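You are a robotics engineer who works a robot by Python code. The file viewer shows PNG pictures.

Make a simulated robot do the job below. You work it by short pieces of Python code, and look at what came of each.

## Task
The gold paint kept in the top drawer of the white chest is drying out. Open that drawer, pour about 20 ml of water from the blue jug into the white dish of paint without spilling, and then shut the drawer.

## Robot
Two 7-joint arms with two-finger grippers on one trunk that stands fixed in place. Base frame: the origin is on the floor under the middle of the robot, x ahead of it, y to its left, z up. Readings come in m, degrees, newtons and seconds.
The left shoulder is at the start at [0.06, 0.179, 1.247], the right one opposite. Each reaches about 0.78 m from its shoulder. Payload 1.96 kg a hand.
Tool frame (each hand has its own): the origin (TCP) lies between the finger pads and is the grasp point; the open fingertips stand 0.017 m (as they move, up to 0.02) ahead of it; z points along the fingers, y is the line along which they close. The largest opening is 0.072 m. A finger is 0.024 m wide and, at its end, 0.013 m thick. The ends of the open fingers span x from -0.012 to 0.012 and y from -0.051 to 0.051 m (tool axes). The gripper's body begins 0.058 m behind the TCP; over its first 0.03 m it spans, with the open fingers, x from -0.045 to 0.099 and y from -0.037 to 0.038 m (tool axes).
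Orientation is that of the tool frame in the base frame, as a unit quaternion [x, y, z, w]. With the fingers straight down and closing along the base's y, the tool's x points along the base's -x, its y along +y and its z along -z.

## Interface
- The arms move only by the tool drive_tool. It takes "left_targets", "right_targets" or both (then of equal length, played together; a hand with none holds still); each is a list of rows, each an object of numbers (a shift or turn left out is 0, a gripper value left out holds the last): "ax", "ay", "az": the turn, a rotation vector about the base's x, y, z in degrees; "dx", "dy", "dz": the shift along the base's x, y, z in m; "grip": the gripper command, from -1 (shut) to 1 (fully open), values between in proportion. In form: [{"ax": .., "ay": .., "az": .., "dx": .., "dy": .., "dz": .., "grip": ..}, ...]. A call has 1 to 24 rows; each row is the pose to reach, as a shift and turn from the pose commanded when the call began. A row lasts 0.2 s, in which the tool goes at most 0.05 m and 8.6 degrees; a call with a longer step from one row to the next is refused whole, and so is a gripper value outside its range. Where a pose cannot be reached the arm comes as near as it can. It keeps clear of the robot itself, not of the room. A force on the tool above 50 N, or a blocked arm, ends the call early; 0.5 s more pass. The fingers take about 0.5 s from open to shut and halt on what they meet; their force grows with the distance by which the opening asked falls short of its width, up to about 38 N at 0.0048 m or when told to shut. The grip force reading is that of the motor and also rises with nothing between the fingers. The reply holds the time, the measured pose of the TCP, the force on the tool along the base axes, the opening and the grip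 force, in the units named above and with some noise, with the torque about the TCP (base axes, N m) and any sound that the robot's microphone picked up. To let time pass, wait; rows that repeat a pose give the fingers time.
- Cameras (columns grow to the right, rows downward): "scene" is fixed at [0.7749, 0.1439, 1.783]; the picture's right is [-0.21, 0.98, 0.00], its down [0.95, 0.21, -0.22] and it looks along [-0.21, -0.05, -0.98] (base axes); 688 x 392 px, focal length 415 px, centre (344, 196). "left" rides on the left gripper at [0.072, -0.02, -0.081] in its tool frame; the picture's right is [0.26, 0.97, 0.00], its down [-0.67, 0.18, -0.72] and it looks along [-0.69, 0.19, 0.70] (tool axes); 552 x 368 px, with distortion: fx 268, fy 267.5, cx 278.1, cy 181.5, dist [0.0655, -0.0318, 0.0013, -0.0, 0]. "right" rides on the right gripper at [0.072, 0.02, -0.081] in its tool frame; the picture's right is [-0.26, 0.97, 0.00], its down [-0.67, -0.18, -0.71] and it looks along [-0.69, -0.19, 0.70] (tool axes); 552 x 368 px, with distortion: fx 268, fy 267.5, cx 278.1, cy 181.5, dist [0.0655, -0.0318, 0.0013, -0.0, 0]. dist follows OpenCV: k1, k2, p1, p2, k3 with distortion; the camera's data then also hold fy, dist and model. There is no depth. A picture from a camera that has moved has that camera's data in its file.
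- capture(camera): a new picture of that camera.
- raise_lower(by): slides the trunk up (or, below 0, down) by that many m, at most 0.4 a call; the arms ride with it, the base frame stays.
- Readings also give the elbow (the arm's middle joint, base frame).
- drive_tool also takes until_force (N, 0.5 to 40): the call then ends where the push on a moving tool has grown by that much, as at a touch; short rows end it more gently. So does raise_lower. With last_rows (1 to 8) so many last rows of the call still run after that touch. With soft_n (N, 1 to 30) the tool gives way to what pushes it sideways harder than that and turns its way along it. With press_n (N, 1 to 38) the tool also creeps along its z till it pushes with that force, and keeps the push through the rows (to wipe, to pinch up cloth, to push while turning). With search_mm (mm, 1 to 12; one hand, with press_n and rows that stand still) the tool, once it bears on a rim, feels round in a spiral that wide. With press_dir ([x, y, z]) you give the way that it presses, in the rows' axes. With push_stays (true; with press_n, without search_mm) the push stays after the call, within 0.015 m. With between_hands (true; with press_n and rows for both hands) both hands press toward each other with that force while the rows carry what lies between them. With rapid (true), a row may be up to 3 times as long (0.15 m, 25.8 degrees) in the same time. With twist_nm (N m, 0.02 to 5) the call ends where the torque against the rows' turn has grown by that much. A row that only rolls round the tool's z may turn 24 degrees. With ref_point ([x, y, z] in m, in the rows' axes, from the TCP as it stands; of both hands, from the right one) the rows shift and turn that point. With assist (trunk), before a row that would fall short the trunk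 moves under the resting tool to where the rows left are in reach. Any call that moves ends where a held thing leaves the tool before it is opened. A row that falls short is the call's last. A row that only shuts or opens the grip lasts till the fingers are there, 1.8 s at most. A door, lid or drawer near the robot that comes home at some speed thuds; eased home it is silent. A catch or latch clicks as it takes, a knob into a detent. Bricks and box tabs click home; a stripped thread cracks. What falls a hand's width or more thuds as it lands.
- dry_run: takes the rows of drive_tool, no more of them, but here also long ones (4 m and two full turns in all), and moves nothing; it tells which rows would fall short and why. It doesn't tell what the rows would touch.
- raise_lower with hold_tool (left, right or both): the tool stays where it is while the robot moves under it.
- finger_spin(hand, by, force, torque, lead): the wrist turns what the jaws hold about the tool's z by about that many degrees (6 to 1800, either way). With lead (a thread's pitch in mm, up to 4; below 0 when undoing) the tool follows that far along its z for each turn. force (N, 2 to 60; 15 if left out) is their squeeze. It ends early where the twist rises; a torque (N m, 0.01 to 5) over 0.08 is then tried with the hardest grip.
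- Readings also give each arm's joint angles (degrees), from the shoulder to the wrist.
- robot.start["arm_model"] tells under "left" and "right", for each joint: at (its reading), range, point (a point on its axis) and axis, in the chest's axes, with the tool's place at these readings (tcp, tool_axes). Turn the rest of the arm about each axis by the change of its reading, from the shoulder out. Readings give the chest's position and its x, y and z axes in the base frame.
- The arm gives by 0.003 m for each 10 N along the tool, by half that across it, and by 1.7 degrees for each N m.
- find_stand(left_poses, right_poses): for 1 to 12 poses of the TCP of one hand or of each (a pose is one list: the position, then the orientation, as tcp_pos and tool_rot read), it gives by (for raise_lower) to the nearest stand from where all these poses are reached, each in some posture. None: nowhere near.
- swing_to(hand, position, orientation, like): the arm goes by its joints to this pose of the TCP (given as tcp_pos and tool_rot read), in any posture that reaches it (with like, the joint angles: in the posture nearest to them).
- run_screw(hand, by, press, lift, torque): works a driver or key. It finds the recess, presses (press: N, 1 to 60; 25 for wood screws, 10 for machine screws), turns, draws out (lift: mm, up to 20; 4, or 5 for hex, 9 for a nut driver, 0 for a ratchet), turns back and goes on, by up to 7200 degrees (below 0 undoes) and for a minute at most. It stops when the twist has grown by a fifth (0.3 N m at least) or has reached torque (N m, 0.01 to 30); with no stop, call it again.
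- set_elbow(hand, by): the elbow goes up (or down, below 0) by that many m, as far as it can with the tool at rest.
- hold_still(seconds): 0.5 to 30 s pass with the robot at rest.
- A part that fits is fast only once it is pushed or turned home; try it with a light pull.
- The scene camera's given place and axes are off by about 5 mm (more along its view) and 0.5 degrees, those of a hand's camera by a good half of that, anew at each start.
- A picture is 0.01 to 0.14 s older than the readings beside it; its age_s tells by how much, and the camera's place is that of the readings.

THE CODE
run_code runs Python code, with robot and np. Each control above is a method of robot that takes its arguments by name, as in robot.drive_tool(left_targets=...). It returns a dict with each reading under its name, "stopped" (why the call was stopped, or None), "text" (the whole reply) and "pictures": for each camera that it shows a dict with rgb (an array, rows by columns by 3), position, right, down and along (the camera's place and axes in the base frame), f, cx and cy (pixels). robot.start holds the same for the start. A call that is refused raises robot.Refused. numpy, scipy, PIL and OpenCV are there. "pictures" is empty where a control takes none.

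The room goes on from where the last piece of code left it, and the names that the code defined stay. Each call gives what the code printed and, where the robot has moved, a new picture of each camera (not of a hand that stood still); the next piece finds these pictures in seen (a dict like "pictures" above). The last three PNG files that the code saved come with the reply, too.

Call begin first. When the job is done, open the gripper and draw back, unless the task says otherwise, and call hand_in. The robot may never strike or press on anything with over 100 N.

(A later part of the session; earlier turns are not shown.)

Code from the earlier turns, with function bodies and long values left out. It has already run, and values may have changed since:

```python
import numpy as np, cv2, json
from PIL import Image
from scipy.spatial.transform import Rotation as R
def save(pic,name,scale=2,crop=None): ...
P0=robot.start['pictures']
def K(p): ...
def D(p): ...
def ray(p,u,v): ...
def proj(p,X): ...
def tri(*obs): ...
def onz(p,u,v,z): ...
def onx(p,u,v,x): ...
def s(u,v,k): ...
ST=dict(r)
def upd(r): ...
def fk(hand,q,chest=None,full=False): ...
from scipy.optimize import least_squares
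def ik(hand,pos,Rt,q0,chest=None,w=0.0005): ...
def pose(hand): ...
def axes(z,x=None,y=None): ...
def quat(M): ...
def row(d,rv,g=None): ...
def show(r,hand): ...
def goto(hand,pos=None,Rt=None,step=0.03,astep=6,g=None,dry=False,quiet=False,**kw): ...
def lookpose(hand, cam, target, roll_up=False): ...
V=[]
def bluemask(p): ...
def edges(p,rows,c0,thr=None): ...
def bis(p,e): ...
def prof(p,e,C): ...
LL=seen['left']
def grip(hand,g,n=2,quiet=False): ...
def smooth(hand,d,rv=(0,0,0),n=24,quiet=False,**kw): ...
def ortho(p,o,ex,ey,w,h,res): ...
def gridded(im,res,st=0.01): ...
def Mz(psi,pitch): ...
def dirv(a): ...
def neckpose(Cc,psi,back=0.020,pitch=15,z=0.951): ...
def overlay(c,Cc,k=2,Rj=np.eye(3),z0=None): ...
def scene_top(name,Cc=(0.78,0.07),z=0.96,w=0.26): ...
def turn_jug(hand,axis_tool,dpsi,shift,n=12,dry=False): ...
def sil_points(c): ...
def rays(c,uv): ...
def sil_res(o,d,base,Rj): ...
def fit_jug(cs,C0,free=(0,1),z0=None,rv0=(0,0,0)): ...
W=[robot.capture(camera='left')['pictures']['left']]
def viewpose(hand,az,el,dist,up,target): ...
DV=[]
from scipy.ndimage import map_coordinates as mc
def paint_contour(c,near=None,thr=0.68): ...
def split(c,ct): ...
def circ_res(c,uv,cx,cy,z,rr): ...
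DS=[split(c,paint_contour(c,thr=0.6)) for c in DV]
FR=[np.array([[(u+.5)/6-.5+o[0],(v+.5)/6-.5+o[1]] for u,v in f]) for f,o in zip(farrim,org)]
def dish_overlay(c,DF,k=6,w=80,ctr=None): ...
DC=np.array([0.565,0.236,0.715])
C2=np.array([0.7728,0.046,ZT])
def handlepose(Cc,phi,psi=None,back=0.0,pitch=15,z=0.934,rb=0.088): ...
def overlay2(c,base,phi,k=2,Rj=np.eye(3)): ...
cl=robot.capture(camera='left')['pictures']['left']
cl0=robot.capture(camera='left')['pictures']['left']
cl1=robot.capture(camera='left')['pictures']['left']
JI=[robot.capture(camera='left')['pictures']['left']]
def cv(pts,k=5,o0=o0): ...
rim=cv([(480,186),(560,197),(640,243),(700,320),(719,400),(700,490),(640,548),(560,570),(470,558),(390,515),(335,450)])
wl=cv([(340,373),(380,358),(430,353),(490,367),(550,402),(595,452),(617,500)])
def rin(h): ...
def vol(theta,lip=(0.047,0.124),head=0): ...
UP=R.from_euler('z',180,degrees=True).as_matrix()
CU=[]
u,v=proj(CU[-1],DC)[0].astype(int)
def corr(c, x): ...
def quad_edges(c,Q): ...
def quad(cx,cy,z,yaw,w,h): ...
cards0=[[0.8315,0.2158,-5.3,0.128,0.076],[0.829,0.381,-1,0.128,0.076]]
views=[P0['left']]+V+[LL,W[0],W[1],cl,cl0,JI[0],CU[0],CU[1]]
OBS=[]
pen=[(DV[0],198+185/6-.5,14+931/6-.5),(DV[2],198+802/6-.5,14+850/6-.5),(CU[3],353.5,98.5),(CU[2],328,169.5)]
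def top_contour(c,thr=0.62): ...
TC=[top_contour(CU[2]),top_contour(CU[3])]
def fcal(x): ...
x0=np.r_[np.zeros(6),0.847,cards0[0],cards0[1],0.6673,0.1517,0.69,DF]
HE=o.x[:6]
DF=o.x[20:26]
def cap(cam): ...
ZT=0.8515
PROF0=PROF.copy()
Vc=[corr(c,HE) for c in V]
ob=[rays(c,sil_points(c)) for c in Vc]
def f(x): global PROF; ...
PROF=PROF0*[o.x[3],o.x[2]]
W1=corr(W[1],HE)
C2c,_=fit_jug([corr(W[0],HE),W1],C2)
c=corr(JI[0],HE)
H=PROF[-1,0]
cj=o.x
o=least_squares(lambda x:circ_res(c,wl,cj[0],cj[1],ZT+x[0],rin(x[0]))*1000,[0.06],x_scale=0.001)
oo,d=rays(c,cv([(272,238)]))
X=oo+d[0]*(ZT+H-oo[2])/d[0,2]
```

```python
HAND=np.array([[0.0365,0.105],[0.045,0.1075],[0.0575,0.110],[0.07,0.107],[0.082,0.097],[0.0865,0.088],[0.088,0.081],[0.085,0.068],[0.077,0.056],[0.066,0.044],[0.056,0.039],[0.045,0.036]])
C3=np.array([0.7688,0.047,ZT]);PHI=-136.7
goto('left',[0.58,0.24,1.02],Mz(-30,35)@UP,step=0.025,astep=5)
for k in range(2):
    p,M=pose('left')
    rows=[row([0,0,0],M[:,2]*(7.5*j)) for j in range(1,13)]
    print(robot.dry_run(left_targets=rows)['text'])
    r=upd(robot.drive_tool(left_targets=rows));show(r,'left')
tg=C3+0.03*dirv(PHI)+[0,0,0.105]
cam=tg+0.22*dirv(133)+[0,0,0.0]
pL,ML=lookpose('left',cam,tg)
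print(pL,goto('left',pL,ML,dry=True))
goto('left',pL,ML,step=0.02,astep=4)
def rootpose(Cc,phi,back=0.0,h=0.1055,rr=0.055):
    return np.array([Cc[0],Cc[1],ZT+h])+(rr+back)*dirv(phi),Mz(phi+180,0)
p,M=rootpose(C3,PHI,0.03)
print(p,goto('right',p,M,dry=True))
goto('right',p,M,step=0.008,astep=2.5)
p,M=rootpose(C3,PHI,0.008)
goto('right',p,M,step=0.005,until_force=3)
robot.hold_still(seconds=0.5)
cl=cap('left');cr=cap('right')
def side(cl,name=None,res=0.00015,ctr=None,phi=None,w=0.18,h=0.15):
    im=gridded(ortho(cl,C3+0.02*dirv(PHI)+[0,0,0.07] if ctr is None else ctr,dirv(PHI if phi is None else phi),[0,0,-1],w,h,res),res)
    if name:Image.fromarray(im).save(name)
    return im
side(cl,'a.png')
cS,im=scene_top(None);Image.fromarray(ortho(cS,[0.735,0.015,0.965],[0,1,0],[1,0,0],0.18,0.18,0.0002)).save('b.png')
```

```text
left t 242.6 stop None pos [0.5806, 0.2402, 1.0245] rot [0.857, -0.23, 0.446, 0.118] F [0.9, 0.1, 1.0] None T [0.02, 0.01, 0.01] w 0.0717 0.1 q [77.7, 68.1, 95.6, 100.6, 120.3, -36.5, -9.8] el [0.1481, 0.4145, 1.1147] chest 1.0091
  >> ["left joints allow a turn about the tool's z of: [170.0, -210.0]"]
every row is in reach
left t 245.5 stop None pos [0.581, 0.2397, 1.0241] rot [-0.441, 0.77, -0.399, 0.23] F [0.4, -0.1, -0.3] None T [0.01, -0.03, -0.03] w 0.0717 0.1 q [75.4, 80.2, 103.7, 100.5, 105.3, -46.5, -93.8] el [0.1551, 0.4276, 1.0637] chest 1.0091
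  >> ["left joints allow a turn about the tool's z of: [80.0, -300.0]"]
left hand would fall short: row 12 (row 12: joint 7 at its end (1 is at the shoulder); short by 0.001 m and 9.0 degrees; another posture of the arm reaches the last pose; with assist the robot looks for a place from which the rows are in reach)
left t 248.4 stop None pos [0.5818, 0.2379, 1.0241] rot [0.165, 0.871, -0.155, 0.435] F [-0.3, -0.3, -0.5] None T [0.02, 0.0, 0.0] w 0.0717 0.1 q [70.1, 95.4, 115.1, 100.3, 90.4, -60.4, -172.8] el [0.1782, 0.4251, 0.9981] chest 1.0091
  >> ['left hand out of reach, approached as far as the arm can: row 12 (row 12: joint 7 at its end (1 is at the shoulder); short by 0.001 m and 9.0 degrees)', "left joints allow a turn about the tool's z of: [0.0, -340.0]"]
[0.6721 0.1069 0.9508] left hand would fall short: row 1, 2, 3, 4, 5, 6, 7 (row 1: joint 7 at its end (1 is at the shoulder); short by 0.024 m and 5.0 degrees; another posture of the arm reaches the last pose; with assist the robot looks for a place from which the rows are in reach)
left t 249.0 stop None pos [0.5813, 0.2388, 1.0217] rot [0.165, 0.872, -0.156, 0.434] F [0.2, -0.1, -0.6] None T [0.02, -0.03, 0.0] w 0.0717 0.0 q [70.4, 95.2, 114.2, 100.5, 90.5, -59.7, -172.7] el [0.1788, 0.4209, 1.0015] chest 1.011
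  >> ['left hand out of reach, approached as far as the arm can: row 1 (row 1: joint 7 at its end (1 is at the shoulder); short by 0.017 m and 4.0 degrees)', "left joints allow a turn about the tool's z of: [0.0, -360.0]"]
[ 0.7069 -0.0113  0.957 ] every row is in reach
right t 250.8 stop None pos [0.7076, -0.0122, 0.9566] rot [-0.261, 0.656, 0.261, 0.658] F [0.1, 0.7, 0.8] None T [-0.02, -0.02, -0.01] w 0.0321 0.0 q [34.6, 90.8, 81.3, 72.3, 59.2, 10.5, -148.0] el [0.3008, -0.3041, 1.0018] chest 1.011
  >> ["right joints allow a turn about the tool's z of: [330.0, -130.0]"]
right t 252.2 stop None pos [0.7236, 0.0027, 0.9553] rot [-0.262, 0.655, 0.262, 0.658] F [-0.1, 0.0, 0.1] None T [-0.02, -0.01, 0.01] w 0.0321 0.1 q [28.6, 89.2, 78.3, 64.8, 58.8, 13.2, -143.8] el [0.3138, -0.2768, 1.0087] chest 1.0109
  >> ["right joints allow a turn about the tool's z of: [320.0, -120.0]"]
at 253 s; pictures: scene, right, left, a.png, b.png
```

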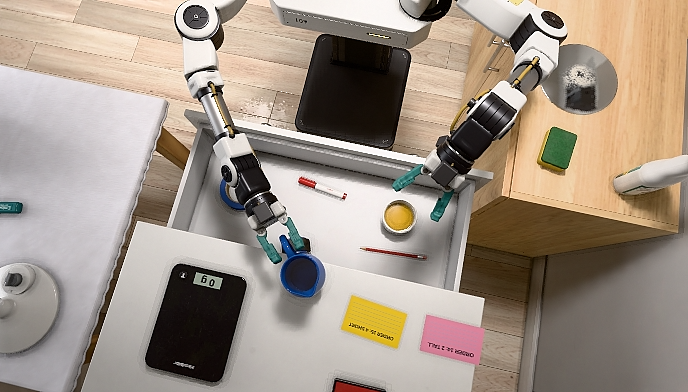

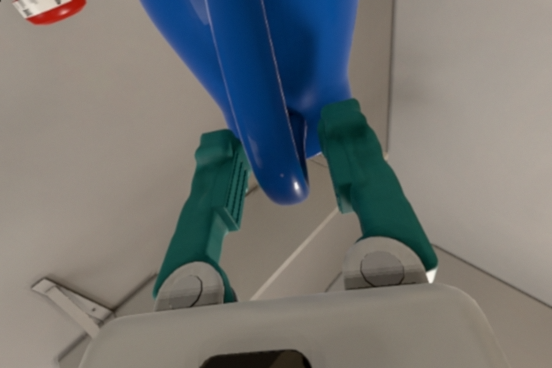

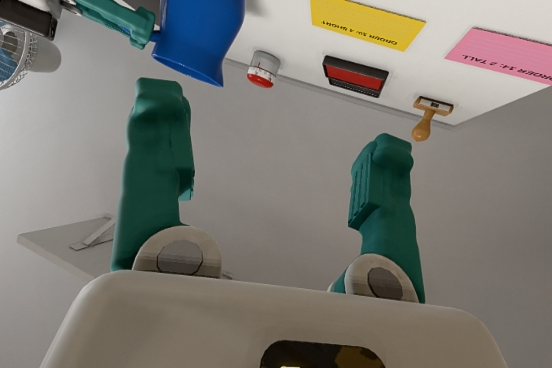

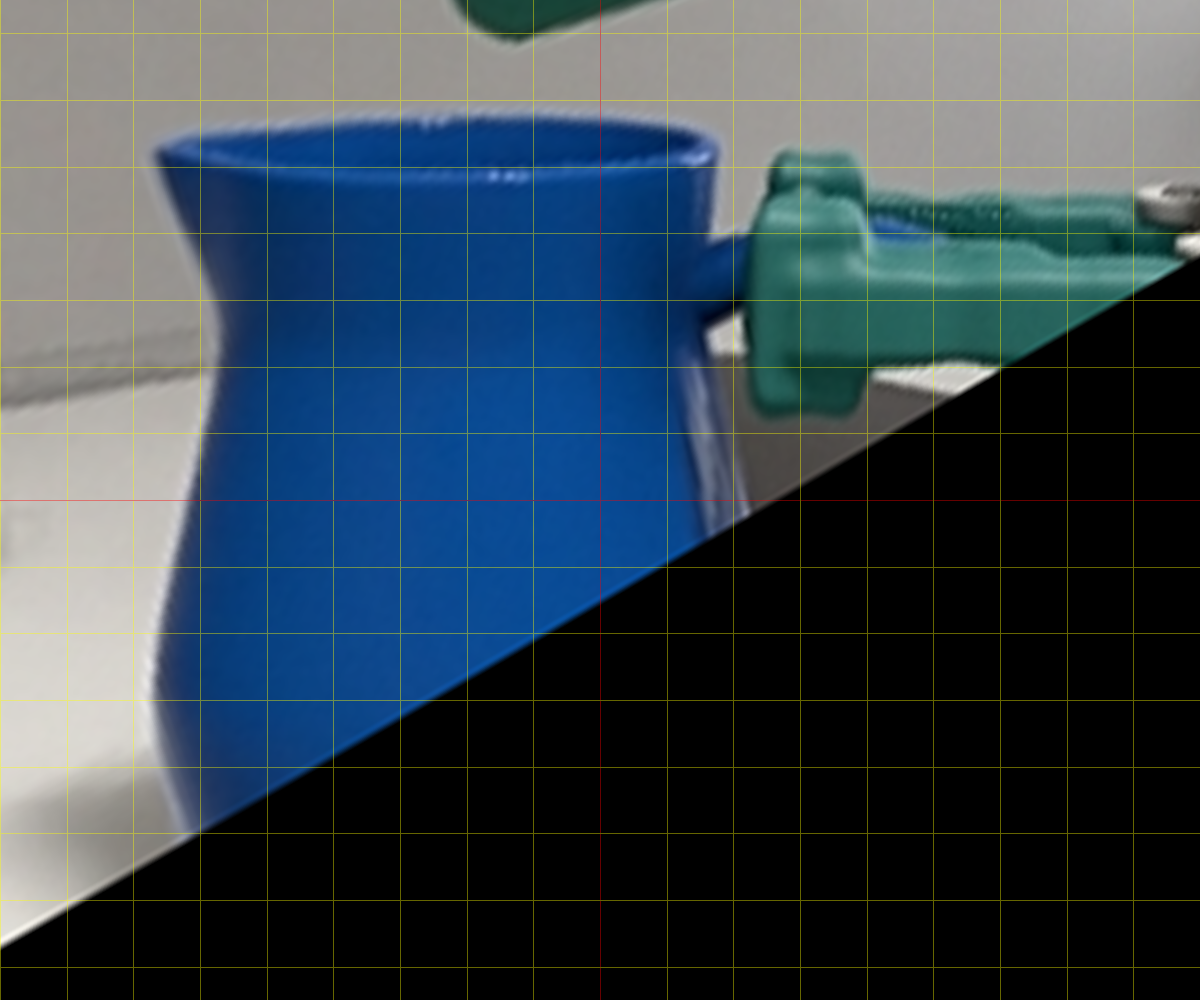

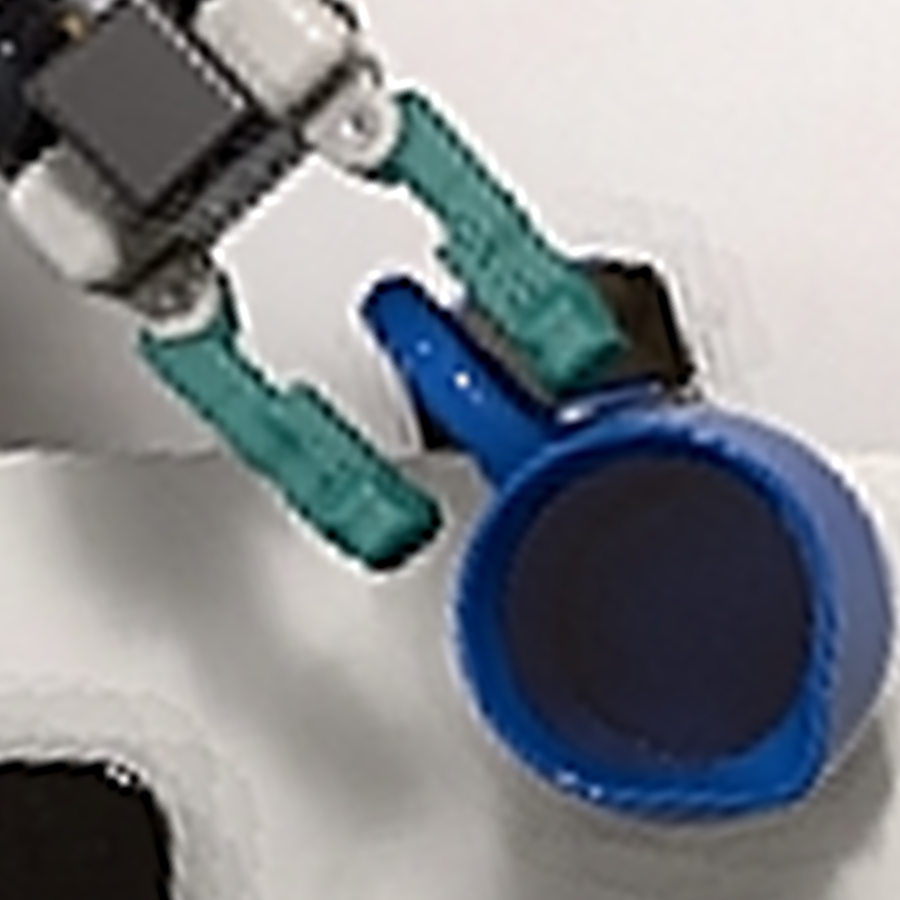

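```python
r=upd(robot.set_elbow(hand='left',by=0.22));show(r,'left')
r=upd(robot.set_elbow(hand='right',by=0.07));show(r,'right')
t=goto('left',pL,ML,dry=True);print(t)
if t.startswith('every'): goto('left',pL,ML,step=0.02,astep=4)
robot.hold_still(seconds=0.5)
cl=cap('left');side(cl,'a.png');print()
```

```text
left t 253.2 stop None pos [0.5813, 0.2389, 1.0221] rot [0.164, 0.871, -0.155, 0.436] F [-1.0, 0.1, 0.5] None T [0.01, 0.0, 0.01] w 0.0717 0.1 q [70.8, 95.2, 113.5, 100.9, 90.5, -58.9, -172.7] el [0.1793, 0.4248, 1.0063] chest 1.0158
  >> ['left hand out of reach, approached as far as the arm can: row 1']
right t 254.4 stop None pos [0.7233, 0.0031, 0.9558] rot [-0.261, 0.656, 0.261, 0.658] F [0.0, 0.0, -0.1] None T [0.0, 0.0, 0.0] w 0.0321 0.1 q [18.4, 70.9, 45.3, 64.7, 100.0, 31.5, -153.1] el [0.3173, -0.2392, 1.0808] chest 1.0156
left hand would fall short: row 1, 2, 3, 4, 5, 6, 7 (row 1: joint 7 at its end (1 is at the shoulder); short by 0.023 m and 5.0 degrees; another posture of the arm reaches the last pose; with assist the robot looks for a place from which the rows are in reach)
at 255 s; pictures: scene, a.png
```

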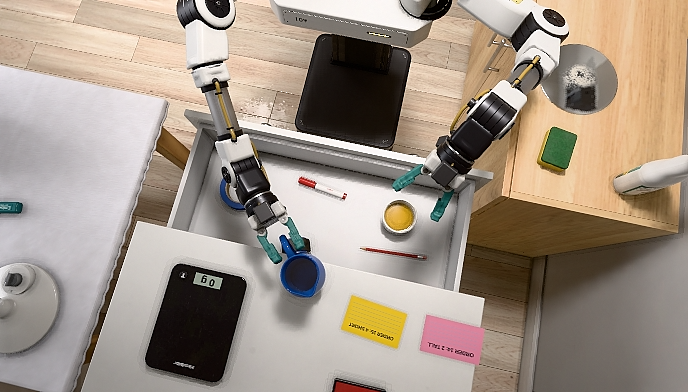

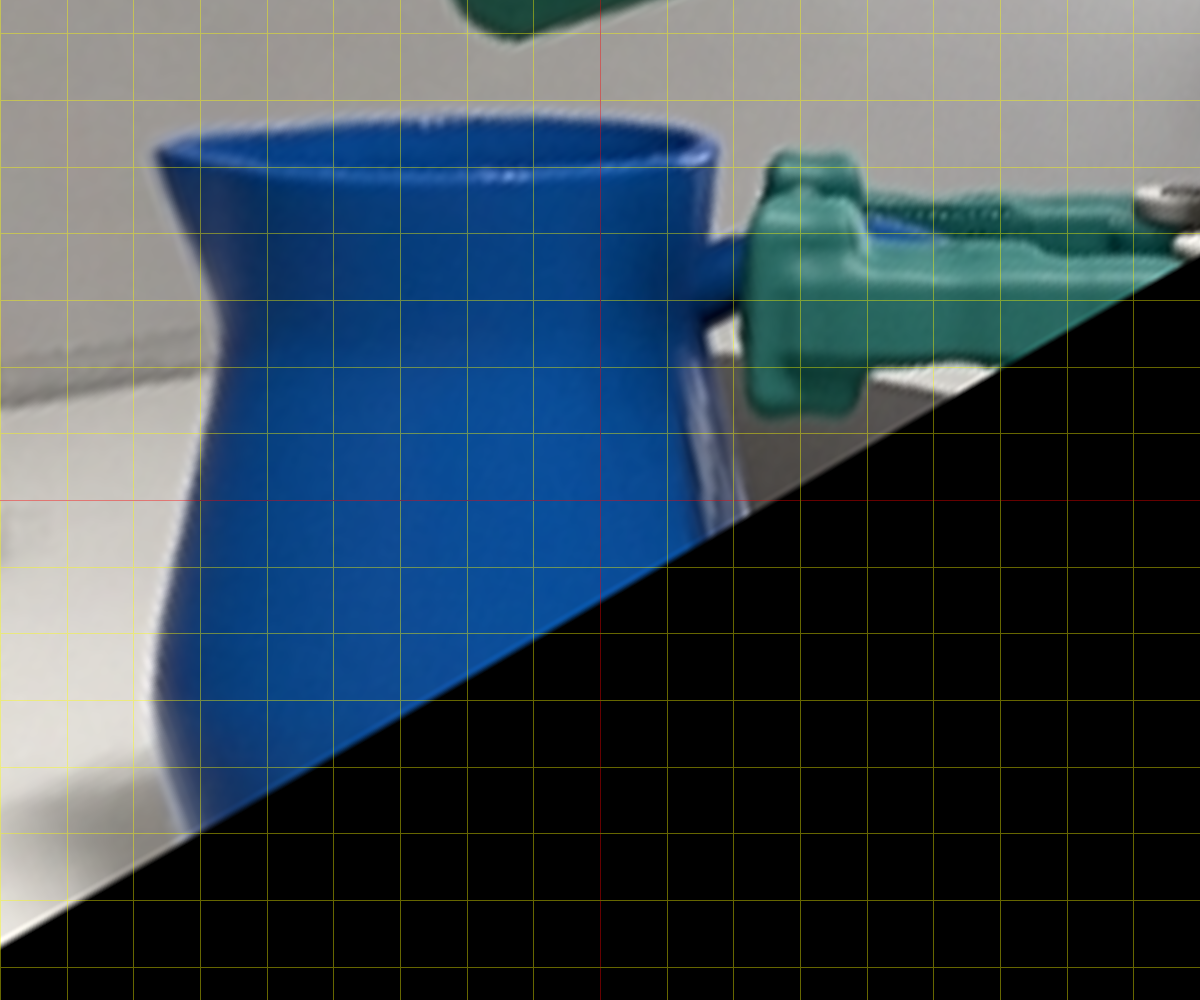

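```python
Mp=Mz(-30,40);pp=np.array([0.57,0.26,1.03])
q,e1,e2=ik('left',pp,Mp,[45,25,35,95,30,25,-75]);print(q,e1,e2)
assert e1<1e-4
r=upd(robot.swing_to(hand='left',position=[float(a) for a in pp],orientation=quat(Mp),like=[float(a) for a in q]));show(r,'left')
t=goto('left',pL,ML,dry=True);print(t)
if t.startswith('every'): goto('left',pL,ML,step=0.02,astep=4)
r=upd(robot.hold_still(seconds=0.5));show(r,'right')
cl=cap('left');side(cl,'a.png');print()
```

```text
[ 54.414   22.8251  39.6356  98.395   40.3703  36.3906 -78.7165] 1.6758210313988323e-07 6.958537370761438e-05
left t 257.4 stop None pos [0.5707, 0.2589, 1.0298] rot [0.234, 0.876, -0.112, 0.407] F [-0.9, 0.0, 0.6] None T [0.0, -0.01, -0.05] w 0.0717 0.0 q [54.4, 22.3, 39.4, 98.3, 40.7, 37.0, -78.6] el [0.1543, 0.2702, 1.2554] chest 1.0158
every row is in reach
left t 260.0 stop None pos [0.6697, 0.1061, 0.9518] rot [0.48, 0.792, -0.102, 0.363] F [0.2, -0.4, 0.8] None T [0.0, 0.02, 0.01] w 0.0717 0.1 q [20.9, 49.4, 31.5, 67.7, 16.5, 39.0, -78.2] el [0.2748, 0.2405, 1.1677] chest 1.0158
  >> ["left joints allow a turn about the tool's z of: [120.0, -270.0]"]
right t 260.5 stop None pos [0.7233, 0.0027, 0.9553] rot [-0.26, 0.657, 0.261, 0.658] F [0.1, 0.2, 0.4] [0.27, -0.07, 0.02] T [0.03, -0.02, -0.01] w 0.0321 0.1 q [18.6, 70.9, 45.6, 64.9, 100.1, 31.3, -153.4] el [0.3194, -0.2402, 1.0838] chest 1.016
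at 260 s; pictures: scene, right, left, a.png
```

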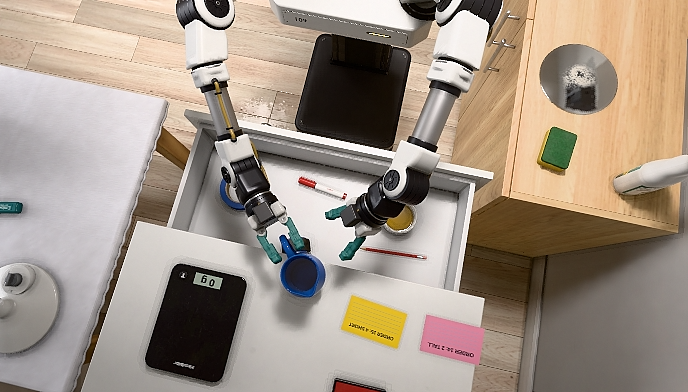

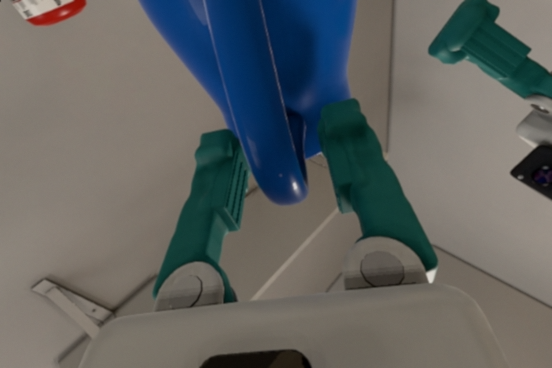

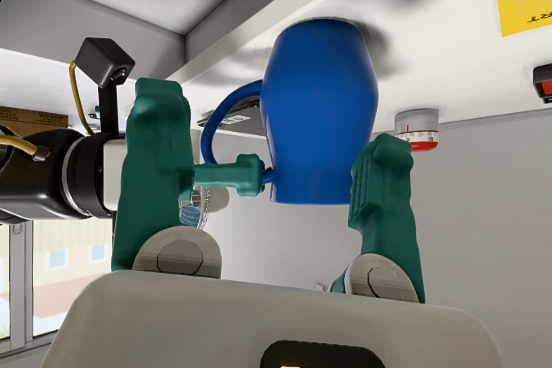

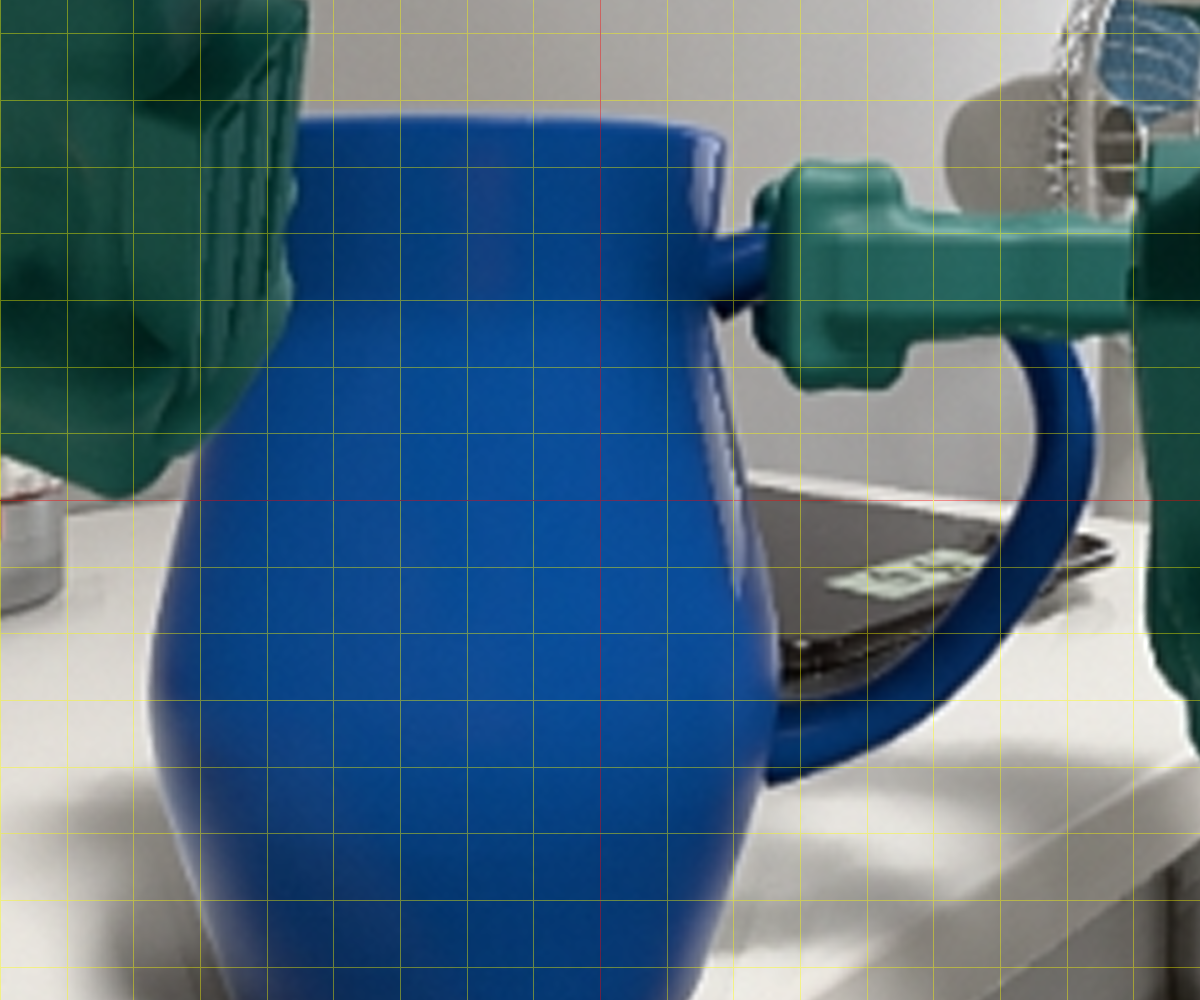

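```python
grip('right',-0.39,3)
r=upd(robot.hold_still(seconds=10));show(r,'right');F_empty=r['right_mean force']
cl_a=cap('left')
for k in range(3):
    smooth('right',0.0025*dirv(43.3)+[0,0,0.0002],n=3,quiet=True)
    r=upd(robot.hold_still(seconds=1.5));show(r,'right')
    F=np.array(r['right_mean force'])
    if F@dirv(43.3)<-0.6:break
cl=cap('left')
kw=dict(ctr=C3+0.045*dirv(PHI)+[0,0,0.1],w=0.08,h=0.08,res=0.00011)
Image.fromarray(np.hstack([side(cl_a,**kw),side(cl,**kw)])).save('a.png')
cS,im=scene_top(None);Image.fromarray(ortho(cS,[0.735,0.015,0.965],[0,1,0],[1,0,0],0.18,0.18,0.0002)).save('b.png')
```

```text
right t 261.4 stop None pos [0.7238, 0.0026, 0.9552] rot [-0.261, 0.656, 0.263, 0.657] F [1.0, 0.0, 0.3] [0.22, -0.05, -0.22] T [0.01, -0.01, 0.0] w 0.0221 0.1 q [18.5, 70.9, 45.5, 64.7, 99.9, 31.2, -153.1] el [0.3194, -0.2402, 1.0838] chest 1.016
  >> ["right joints allow a turn about the tool's z of: [320.0, -20.0]"]
right t 271.4 stop None pos [0.7238, 0.0026, 0.9552] rot [-0.261, 0.657, 0.262, 0.657] F [0.2, -0.7, -0.7] [-0.06, -0.01, -0.06] T [-0.01, 0.01, 0.01] w 0.0221 0.1 q [18.5, 70.9, 45.5, 64.7, 99.9, 31.2, -153.1] el [0.3194, -0.2402, 1.0838] chest 1.016
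right t 273.6 stop None pos [0.7244, 0.0054, 0.9572] rot [-0.261, 0.656, 0.263, 0.657] F [1.0, -0.7, -0.4] [0.25, -0.03, 0.08] T [-0.02, 0.01, -0.01] w 0.0221 0.1 q [18.1, 71.0, 45.5, 64.2, 99.8, 31.0, -152.8] el [0.3187, -0.2371, 1.0786] chest 1.016
right t 276.2 stop None pos [0.7263, 0.0069, 0.9567] rot [-0.261, 0.657, 0.262, 0.657] F [-0.1, 0.7, -0.6] [-0.04, -0.15, 0.07] T [0.02, 0.0, -0.01] w 0.0221 0.2 q [17.6, 71.3, 45.3, 63.2, 99.2, 30.9, -151.9] el [0.3202, -0.2359, 1.0801] chest 1.016
right t 278.6 stop None pos [0.7284, 0.0071, 0.9559] rot [-0.26, 0.657, 0.262, 0.658] F [-0.3, -0.1, -0.4] [0.03, -0.12, 0.13] T [0.0, -0.01, 0.0] w 0.0221 0.0 q [17.0, 71.7, 45.1, 62.2, 98.8, 30.8, -151.4] el [0.32, -0.2315, 1.0768] chest 1.016
at 279 s; pictures: scene, right, a.png, b.png
```

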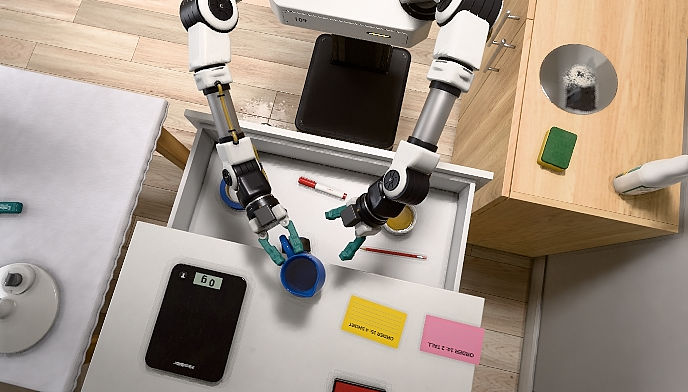

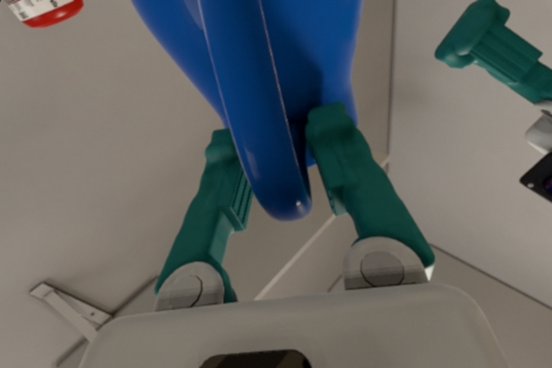

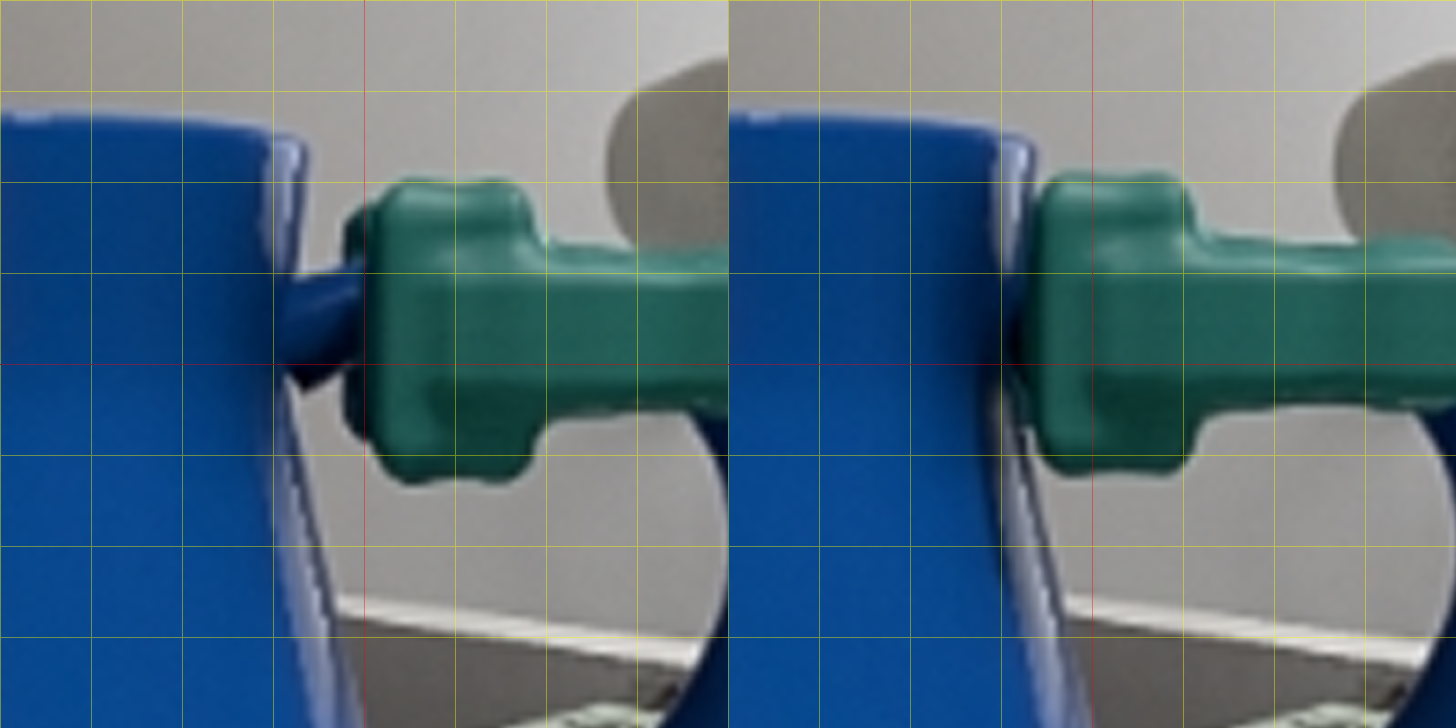

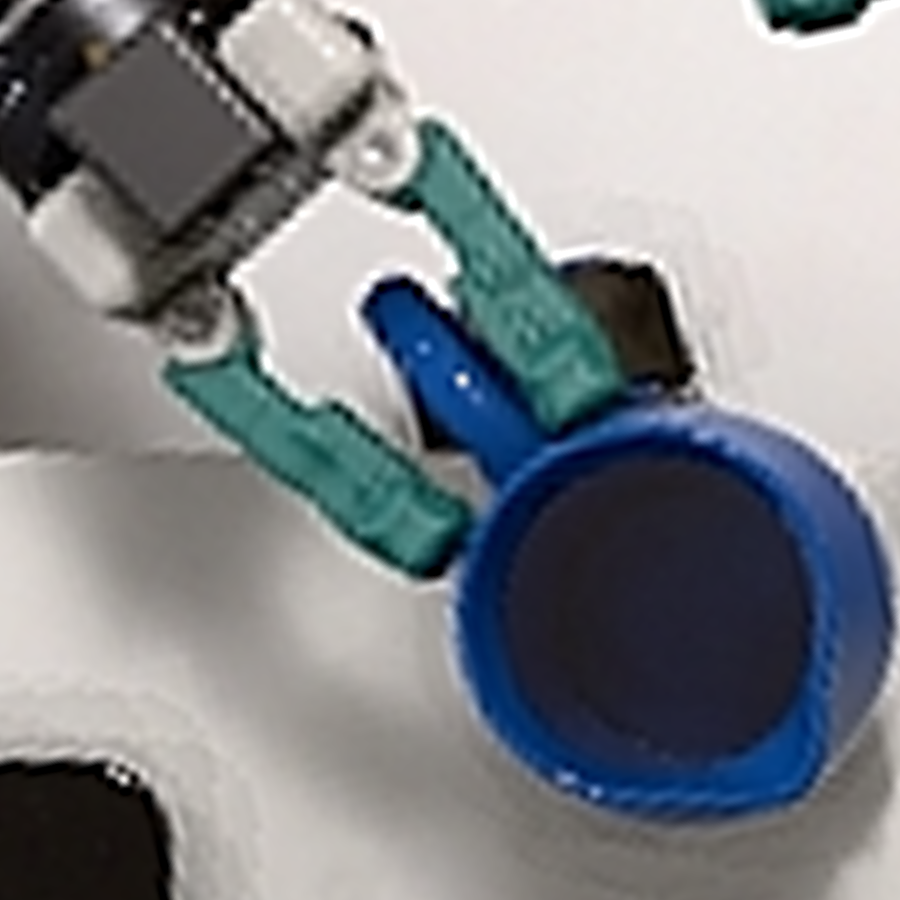

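```python
smooth('right',0.003*dirv(133),n=4,quiet=True)
r=upd(robot.hold_still(seconds=1.5));show(r,'right')
for k in range(3):
    if np.array(r['right_mean force'])@dirv(43.3)<-0.6:break
    smooth('right',0.0015*dirv(43.3),n=3,quiet=True)
    r=upd(robot.hold_still(seconds=1.5));show(r,'right')
cl=cap('left')
Image.fromarray(np.hstack([side(cl_a,**kw),side(cl,**kw)])).save('a.png')
cS,im=scene_top(None);Image.fromarray(ortho(cS,[0.735,0.015,0.965],[0,1,0],[1,0,0],0.18,0.18,0.0002)).save('b.png')
```

```text
right t 281.1 stop None pos [0.7258, 0.0119, 0.9559] rot [-0.261, 0.657, 0.262, 0.658] F [0.7, -0.1, 0.1] [-0.11, -0.23, 0.02] T [0.03, 0.01, 0.0] w 0.0221 0.0 q [17.1, 71.5, 45.5, 63.0, 99.7, 30.5, -152.5] el [0.3187, -0.2315, 1.0788] chest 1.016
right t 283.5 stop None pos [0.7278, 0.0122, 0.9559] rot [-0.261, 0.657, 0.262, 0.657] F [0.3, -0.7, 0.3] [-0.1, -0.13, -0.07] T [-0.01, -0.01, -0.05] w 0.0221 0.1 q [16.7, 71.9, 45.4, 62.2, 99.4, 30.5, -152.1] el [0.3188, -0.2317, 1.0762] chest 1.016
right t 285.7 stop None pos [0.7278, 0.0122, 0.9559] rot [-0.261, 0.657, 0.262, 0.657] F [-0.5, -0.7, -0.3] [0.04, -0.3, -0.02] T [0.01, 0.01, 0.02] w 0.0221 0.0 q [16.7, 71.9, 45.4, 62.2, 99.4, 30.5, -152.1] el [0.3188, -0.2317, 1.0762] chest 1.016
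right t 288.1 stop None pos [0.7296, 0.0118, 0.956] rot [-0.261, 0.656, 0.262, 0.658] F [-1.6, -2.1, 0.1] [-0.67, -1.27, 0.44] T [0.02, -0.03, -0.06] w 0.0221 0.2 q [16.4, 72.0, 45.3, 61.7, 99.1, 30.4, -151.8] el [0.3212, -0.2284, 1.0771] chest 1.016
at 288 s; pictures: scene, right, a.png, b.png
```

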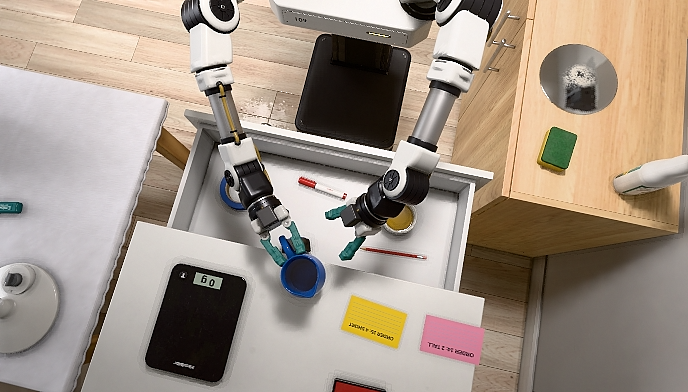

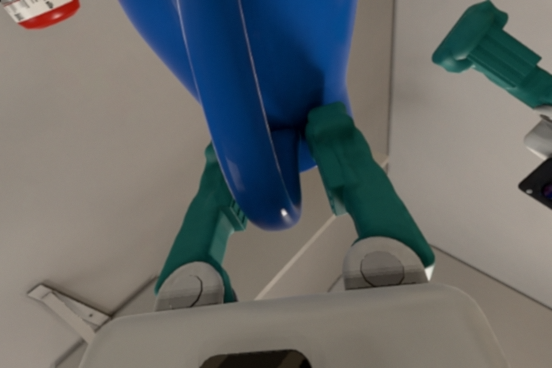

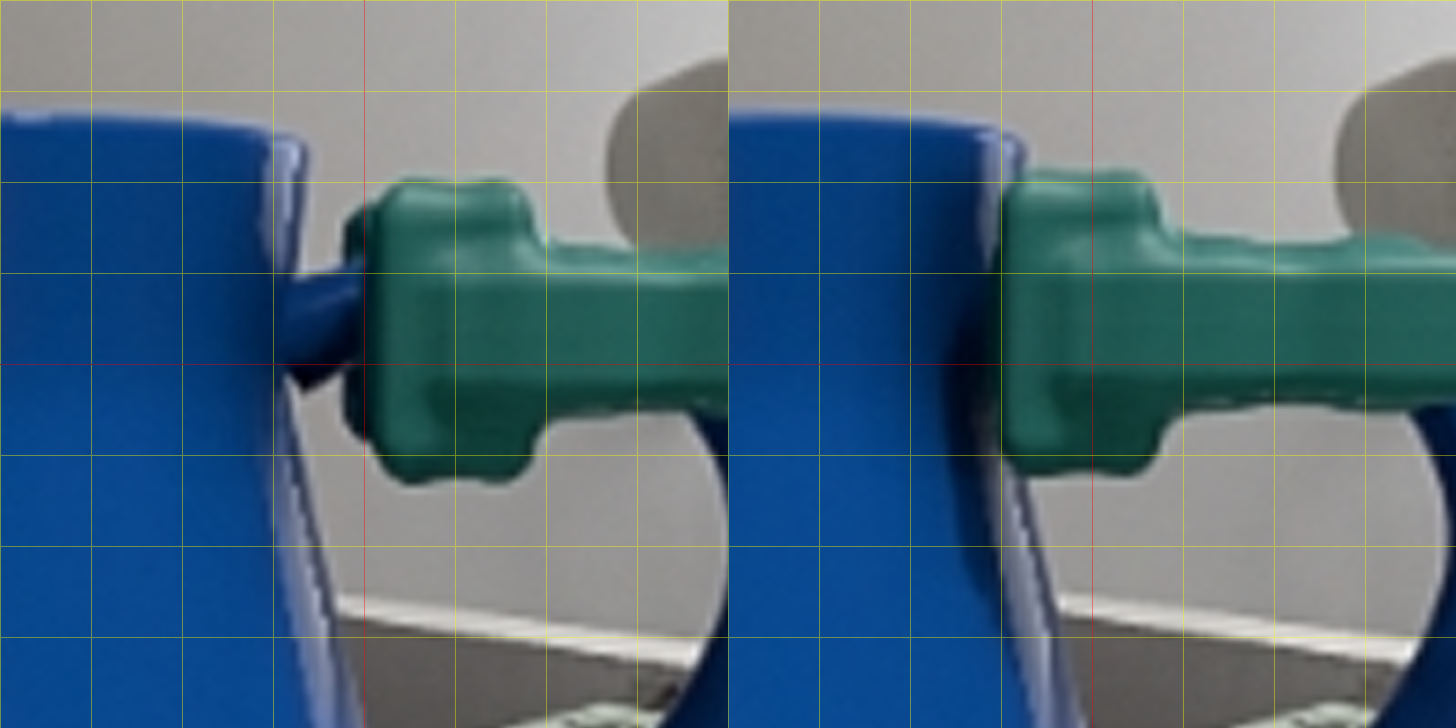

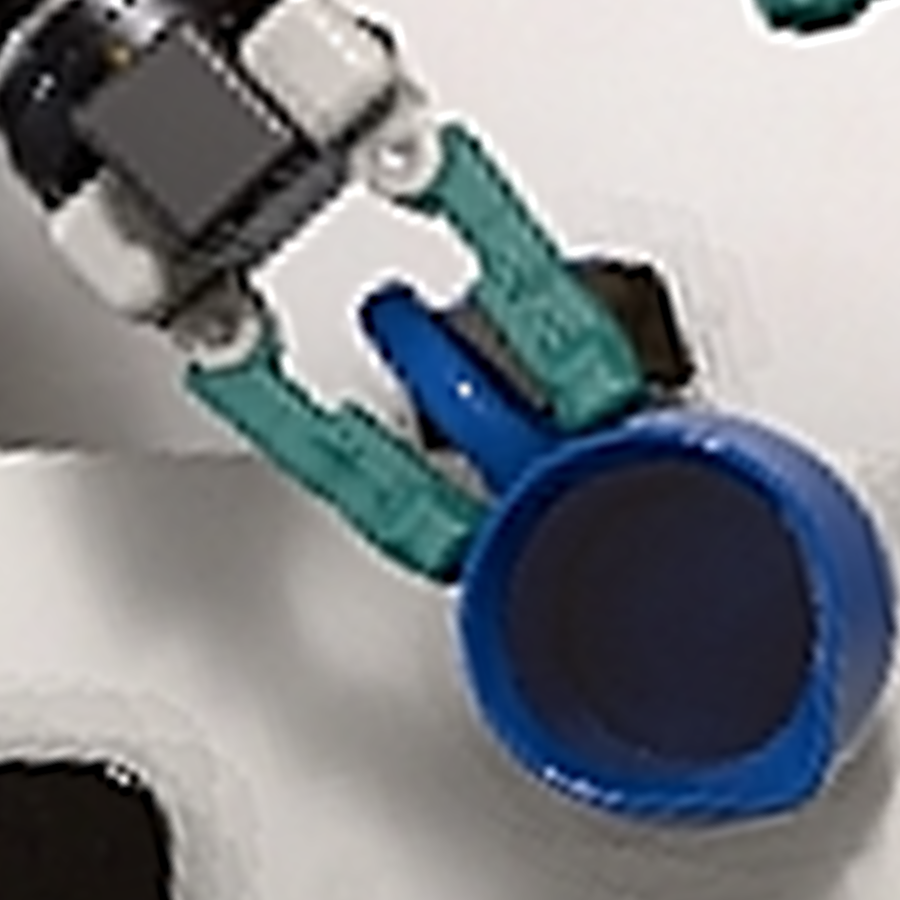

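```python
grip('right',-1,4)
r=upd(robot.hold_still(seconds=2));show(r,'right')
GP=pose('right');GQ=ST['right_joint angles'];GCH=ST['chest position'][2]
cl0=cap('left');cr0=cap('right')
for k in range(3):
    smooth('right',[0,0,0.004],n=6,quiet=True)
    r=upd(robot.hold_still(seconds=2));show(r,'right')
cl1=cap('left');cr1=cap('right')
kw2=dict(ctr=C3+0.025*dirv(PHI)+[0,0,0.07],w=0.14,h=0.17,res=0.0002)
Image.fromarray(np.hstack([side(cl0,**kw2),side(cl1,**kw2)])).save('a.png')
```

```text
right t 289.4 stop None pos [0.73, 0.0121, 0.956] rot [-0.261, 0.657, 0.262, 0.657] F [-0.1, -2.2, 0.9] [-0.45, -1.68, 0.41] T [0.04, -0.02, -0.08] w 0.0168 38.1 q [16.4, 72.1, 45.3, 61.6, 99.3, 30.3, -151.9] el [0.3196, -0.2313, 1.0768] chest 1.016
  >> ["right joints allow a turn about the tool's z of: [320.0, -20.0]"]
right t 291.4 stop None pos [0.73, 0.0121, 0.9559] rot [-0.261, 0.657, 0.262, 0.657] F [-0.1, -1.8, 0.8] [-0.31, -1.34, 0.29] T [0.0, 0.03, -0.03] w 0.0168 38.0 q [16.4, 72.1, 45.3, 61.6, 99.3, 30.3, -151.8] el [0.3196, -0.2313, 1.0768] chest 1.016
right t 294.9 stop None pos [0.73, 0.0132, 0.9595] rot [-0.262, 0.657, 0.262, 0.657] F [0.8, 0.6, -3.2] [-0.1, 0.17, -3.51] T [-0.01, 0.06, 0.01] w 0.0168 37.7 q [16.4, 71.4, 45.4, 62.0, 99.2, 30.0, -151.4] el [0.3182, -0.2307, 1.0783] chest 1.0146
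right t 298.2 stop None pos [0.7281, 0.0141, 0.9627] rot [-0.261, 0.658, 0.261, 0.657] F [0.9, 0.4, -3.0] [0.38, 0.12, -3.82] T [-0.1, 0.01, -0.02] w 0.0168 37.6 q [16.3, 71.0, 45.4, 61.9, 99.1, 29.7, -151.0] el [0.3197, -0.2305, 1.0817] chest 1.0146
right t 301.5 stop None pos [0.7297, 0.0138, 0.967] rot [-0.261, 0.657, 0.262, 0.657] F [-0.1, 0.5, -3.4] [0.01, 0.89, -3.36] T [0.01, 0.07, 0.0] w 0.0168 37.6 q [16.5, 70.5, 45.5, 62.1, 98.8, 29.7, -150.4] el [0.3184, -0.2316, 1.0836] chest 1.0146
at 302 s; pictures: scene, right, a.png
```

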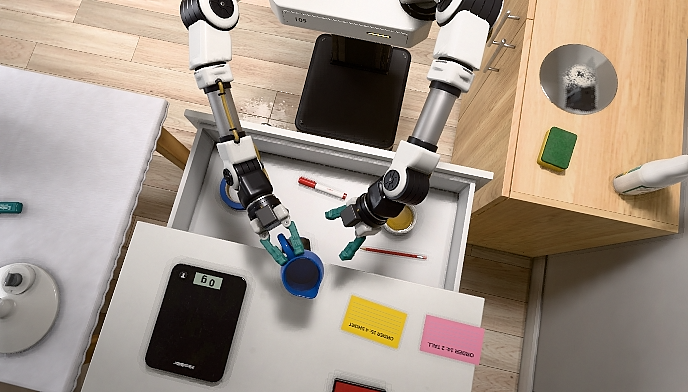

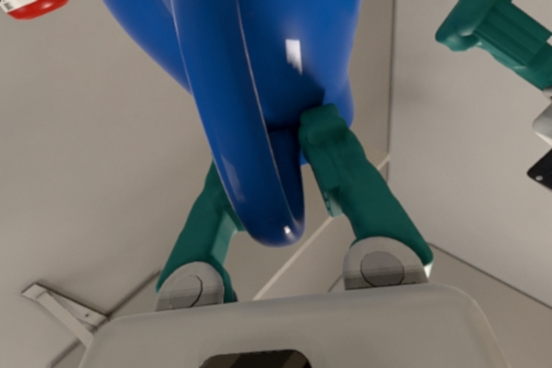

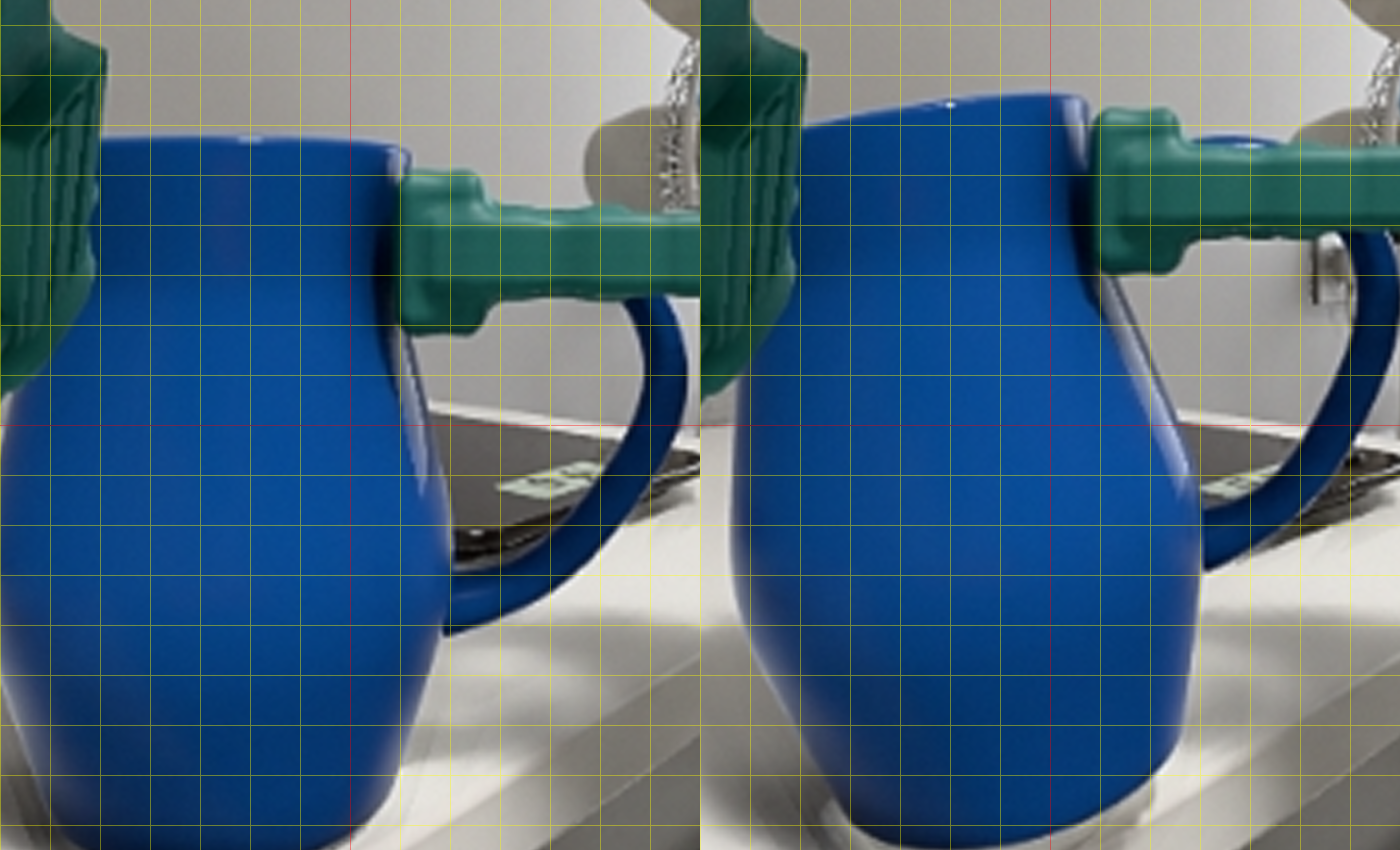

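```python
def wr(n=5,sec=0.5):
    F=[];T=[]
    for i in range(n):
        r=upd(robot.hold_still(seconds=sec));F.append(r['right_mean force']);T.append(r['right_torque'])
    F=np.mean(F,0);T=np.mean(T,0);p,M=pose('right')
    print('t',r['time'],'pos',p,'F',F,'Ttool',M.T@T,'Ftool',M.T@F,'w',r['right_width'],r['right_finger_force'])
    return F,T
wr()
ims=[]
for k in range(2):
    smooth('right',[0,0,0.003],n=6,quiet=True);wr()
    ims.append(side(cap('left'),**kw2))
Image.fromarray(np.hstack(ims)).save('a.png')
```

```text
t 304.1 pos [0.7297 0.0138 0.967 ] F [-0.05   0.428 -3.216] Ttool [-0.0419  0.0604  0.0322] Ftool [3.2163 0.3377 0.2646] w 0.0168 37.9
t 308.1 pos [0.7293 0.0144 0.9702] F [ 0.24   0.334 -3.828] Ttool [ 0.002   0.0663 -0.006 ] Ftool [3.8275 0.075  0.409 ] w 0.0168 38.0
t 312.2 pos [0.7297 0.0134 0.9728] F [ 0.408 -0.172 -3.272] Ttool [ 0.0301  0.0375 -0.069 ] Ftool [ 3.272  -0.4022  0.1855] w 0.0168 37.3
at 312 s; pictures: scene, right, a.png
```

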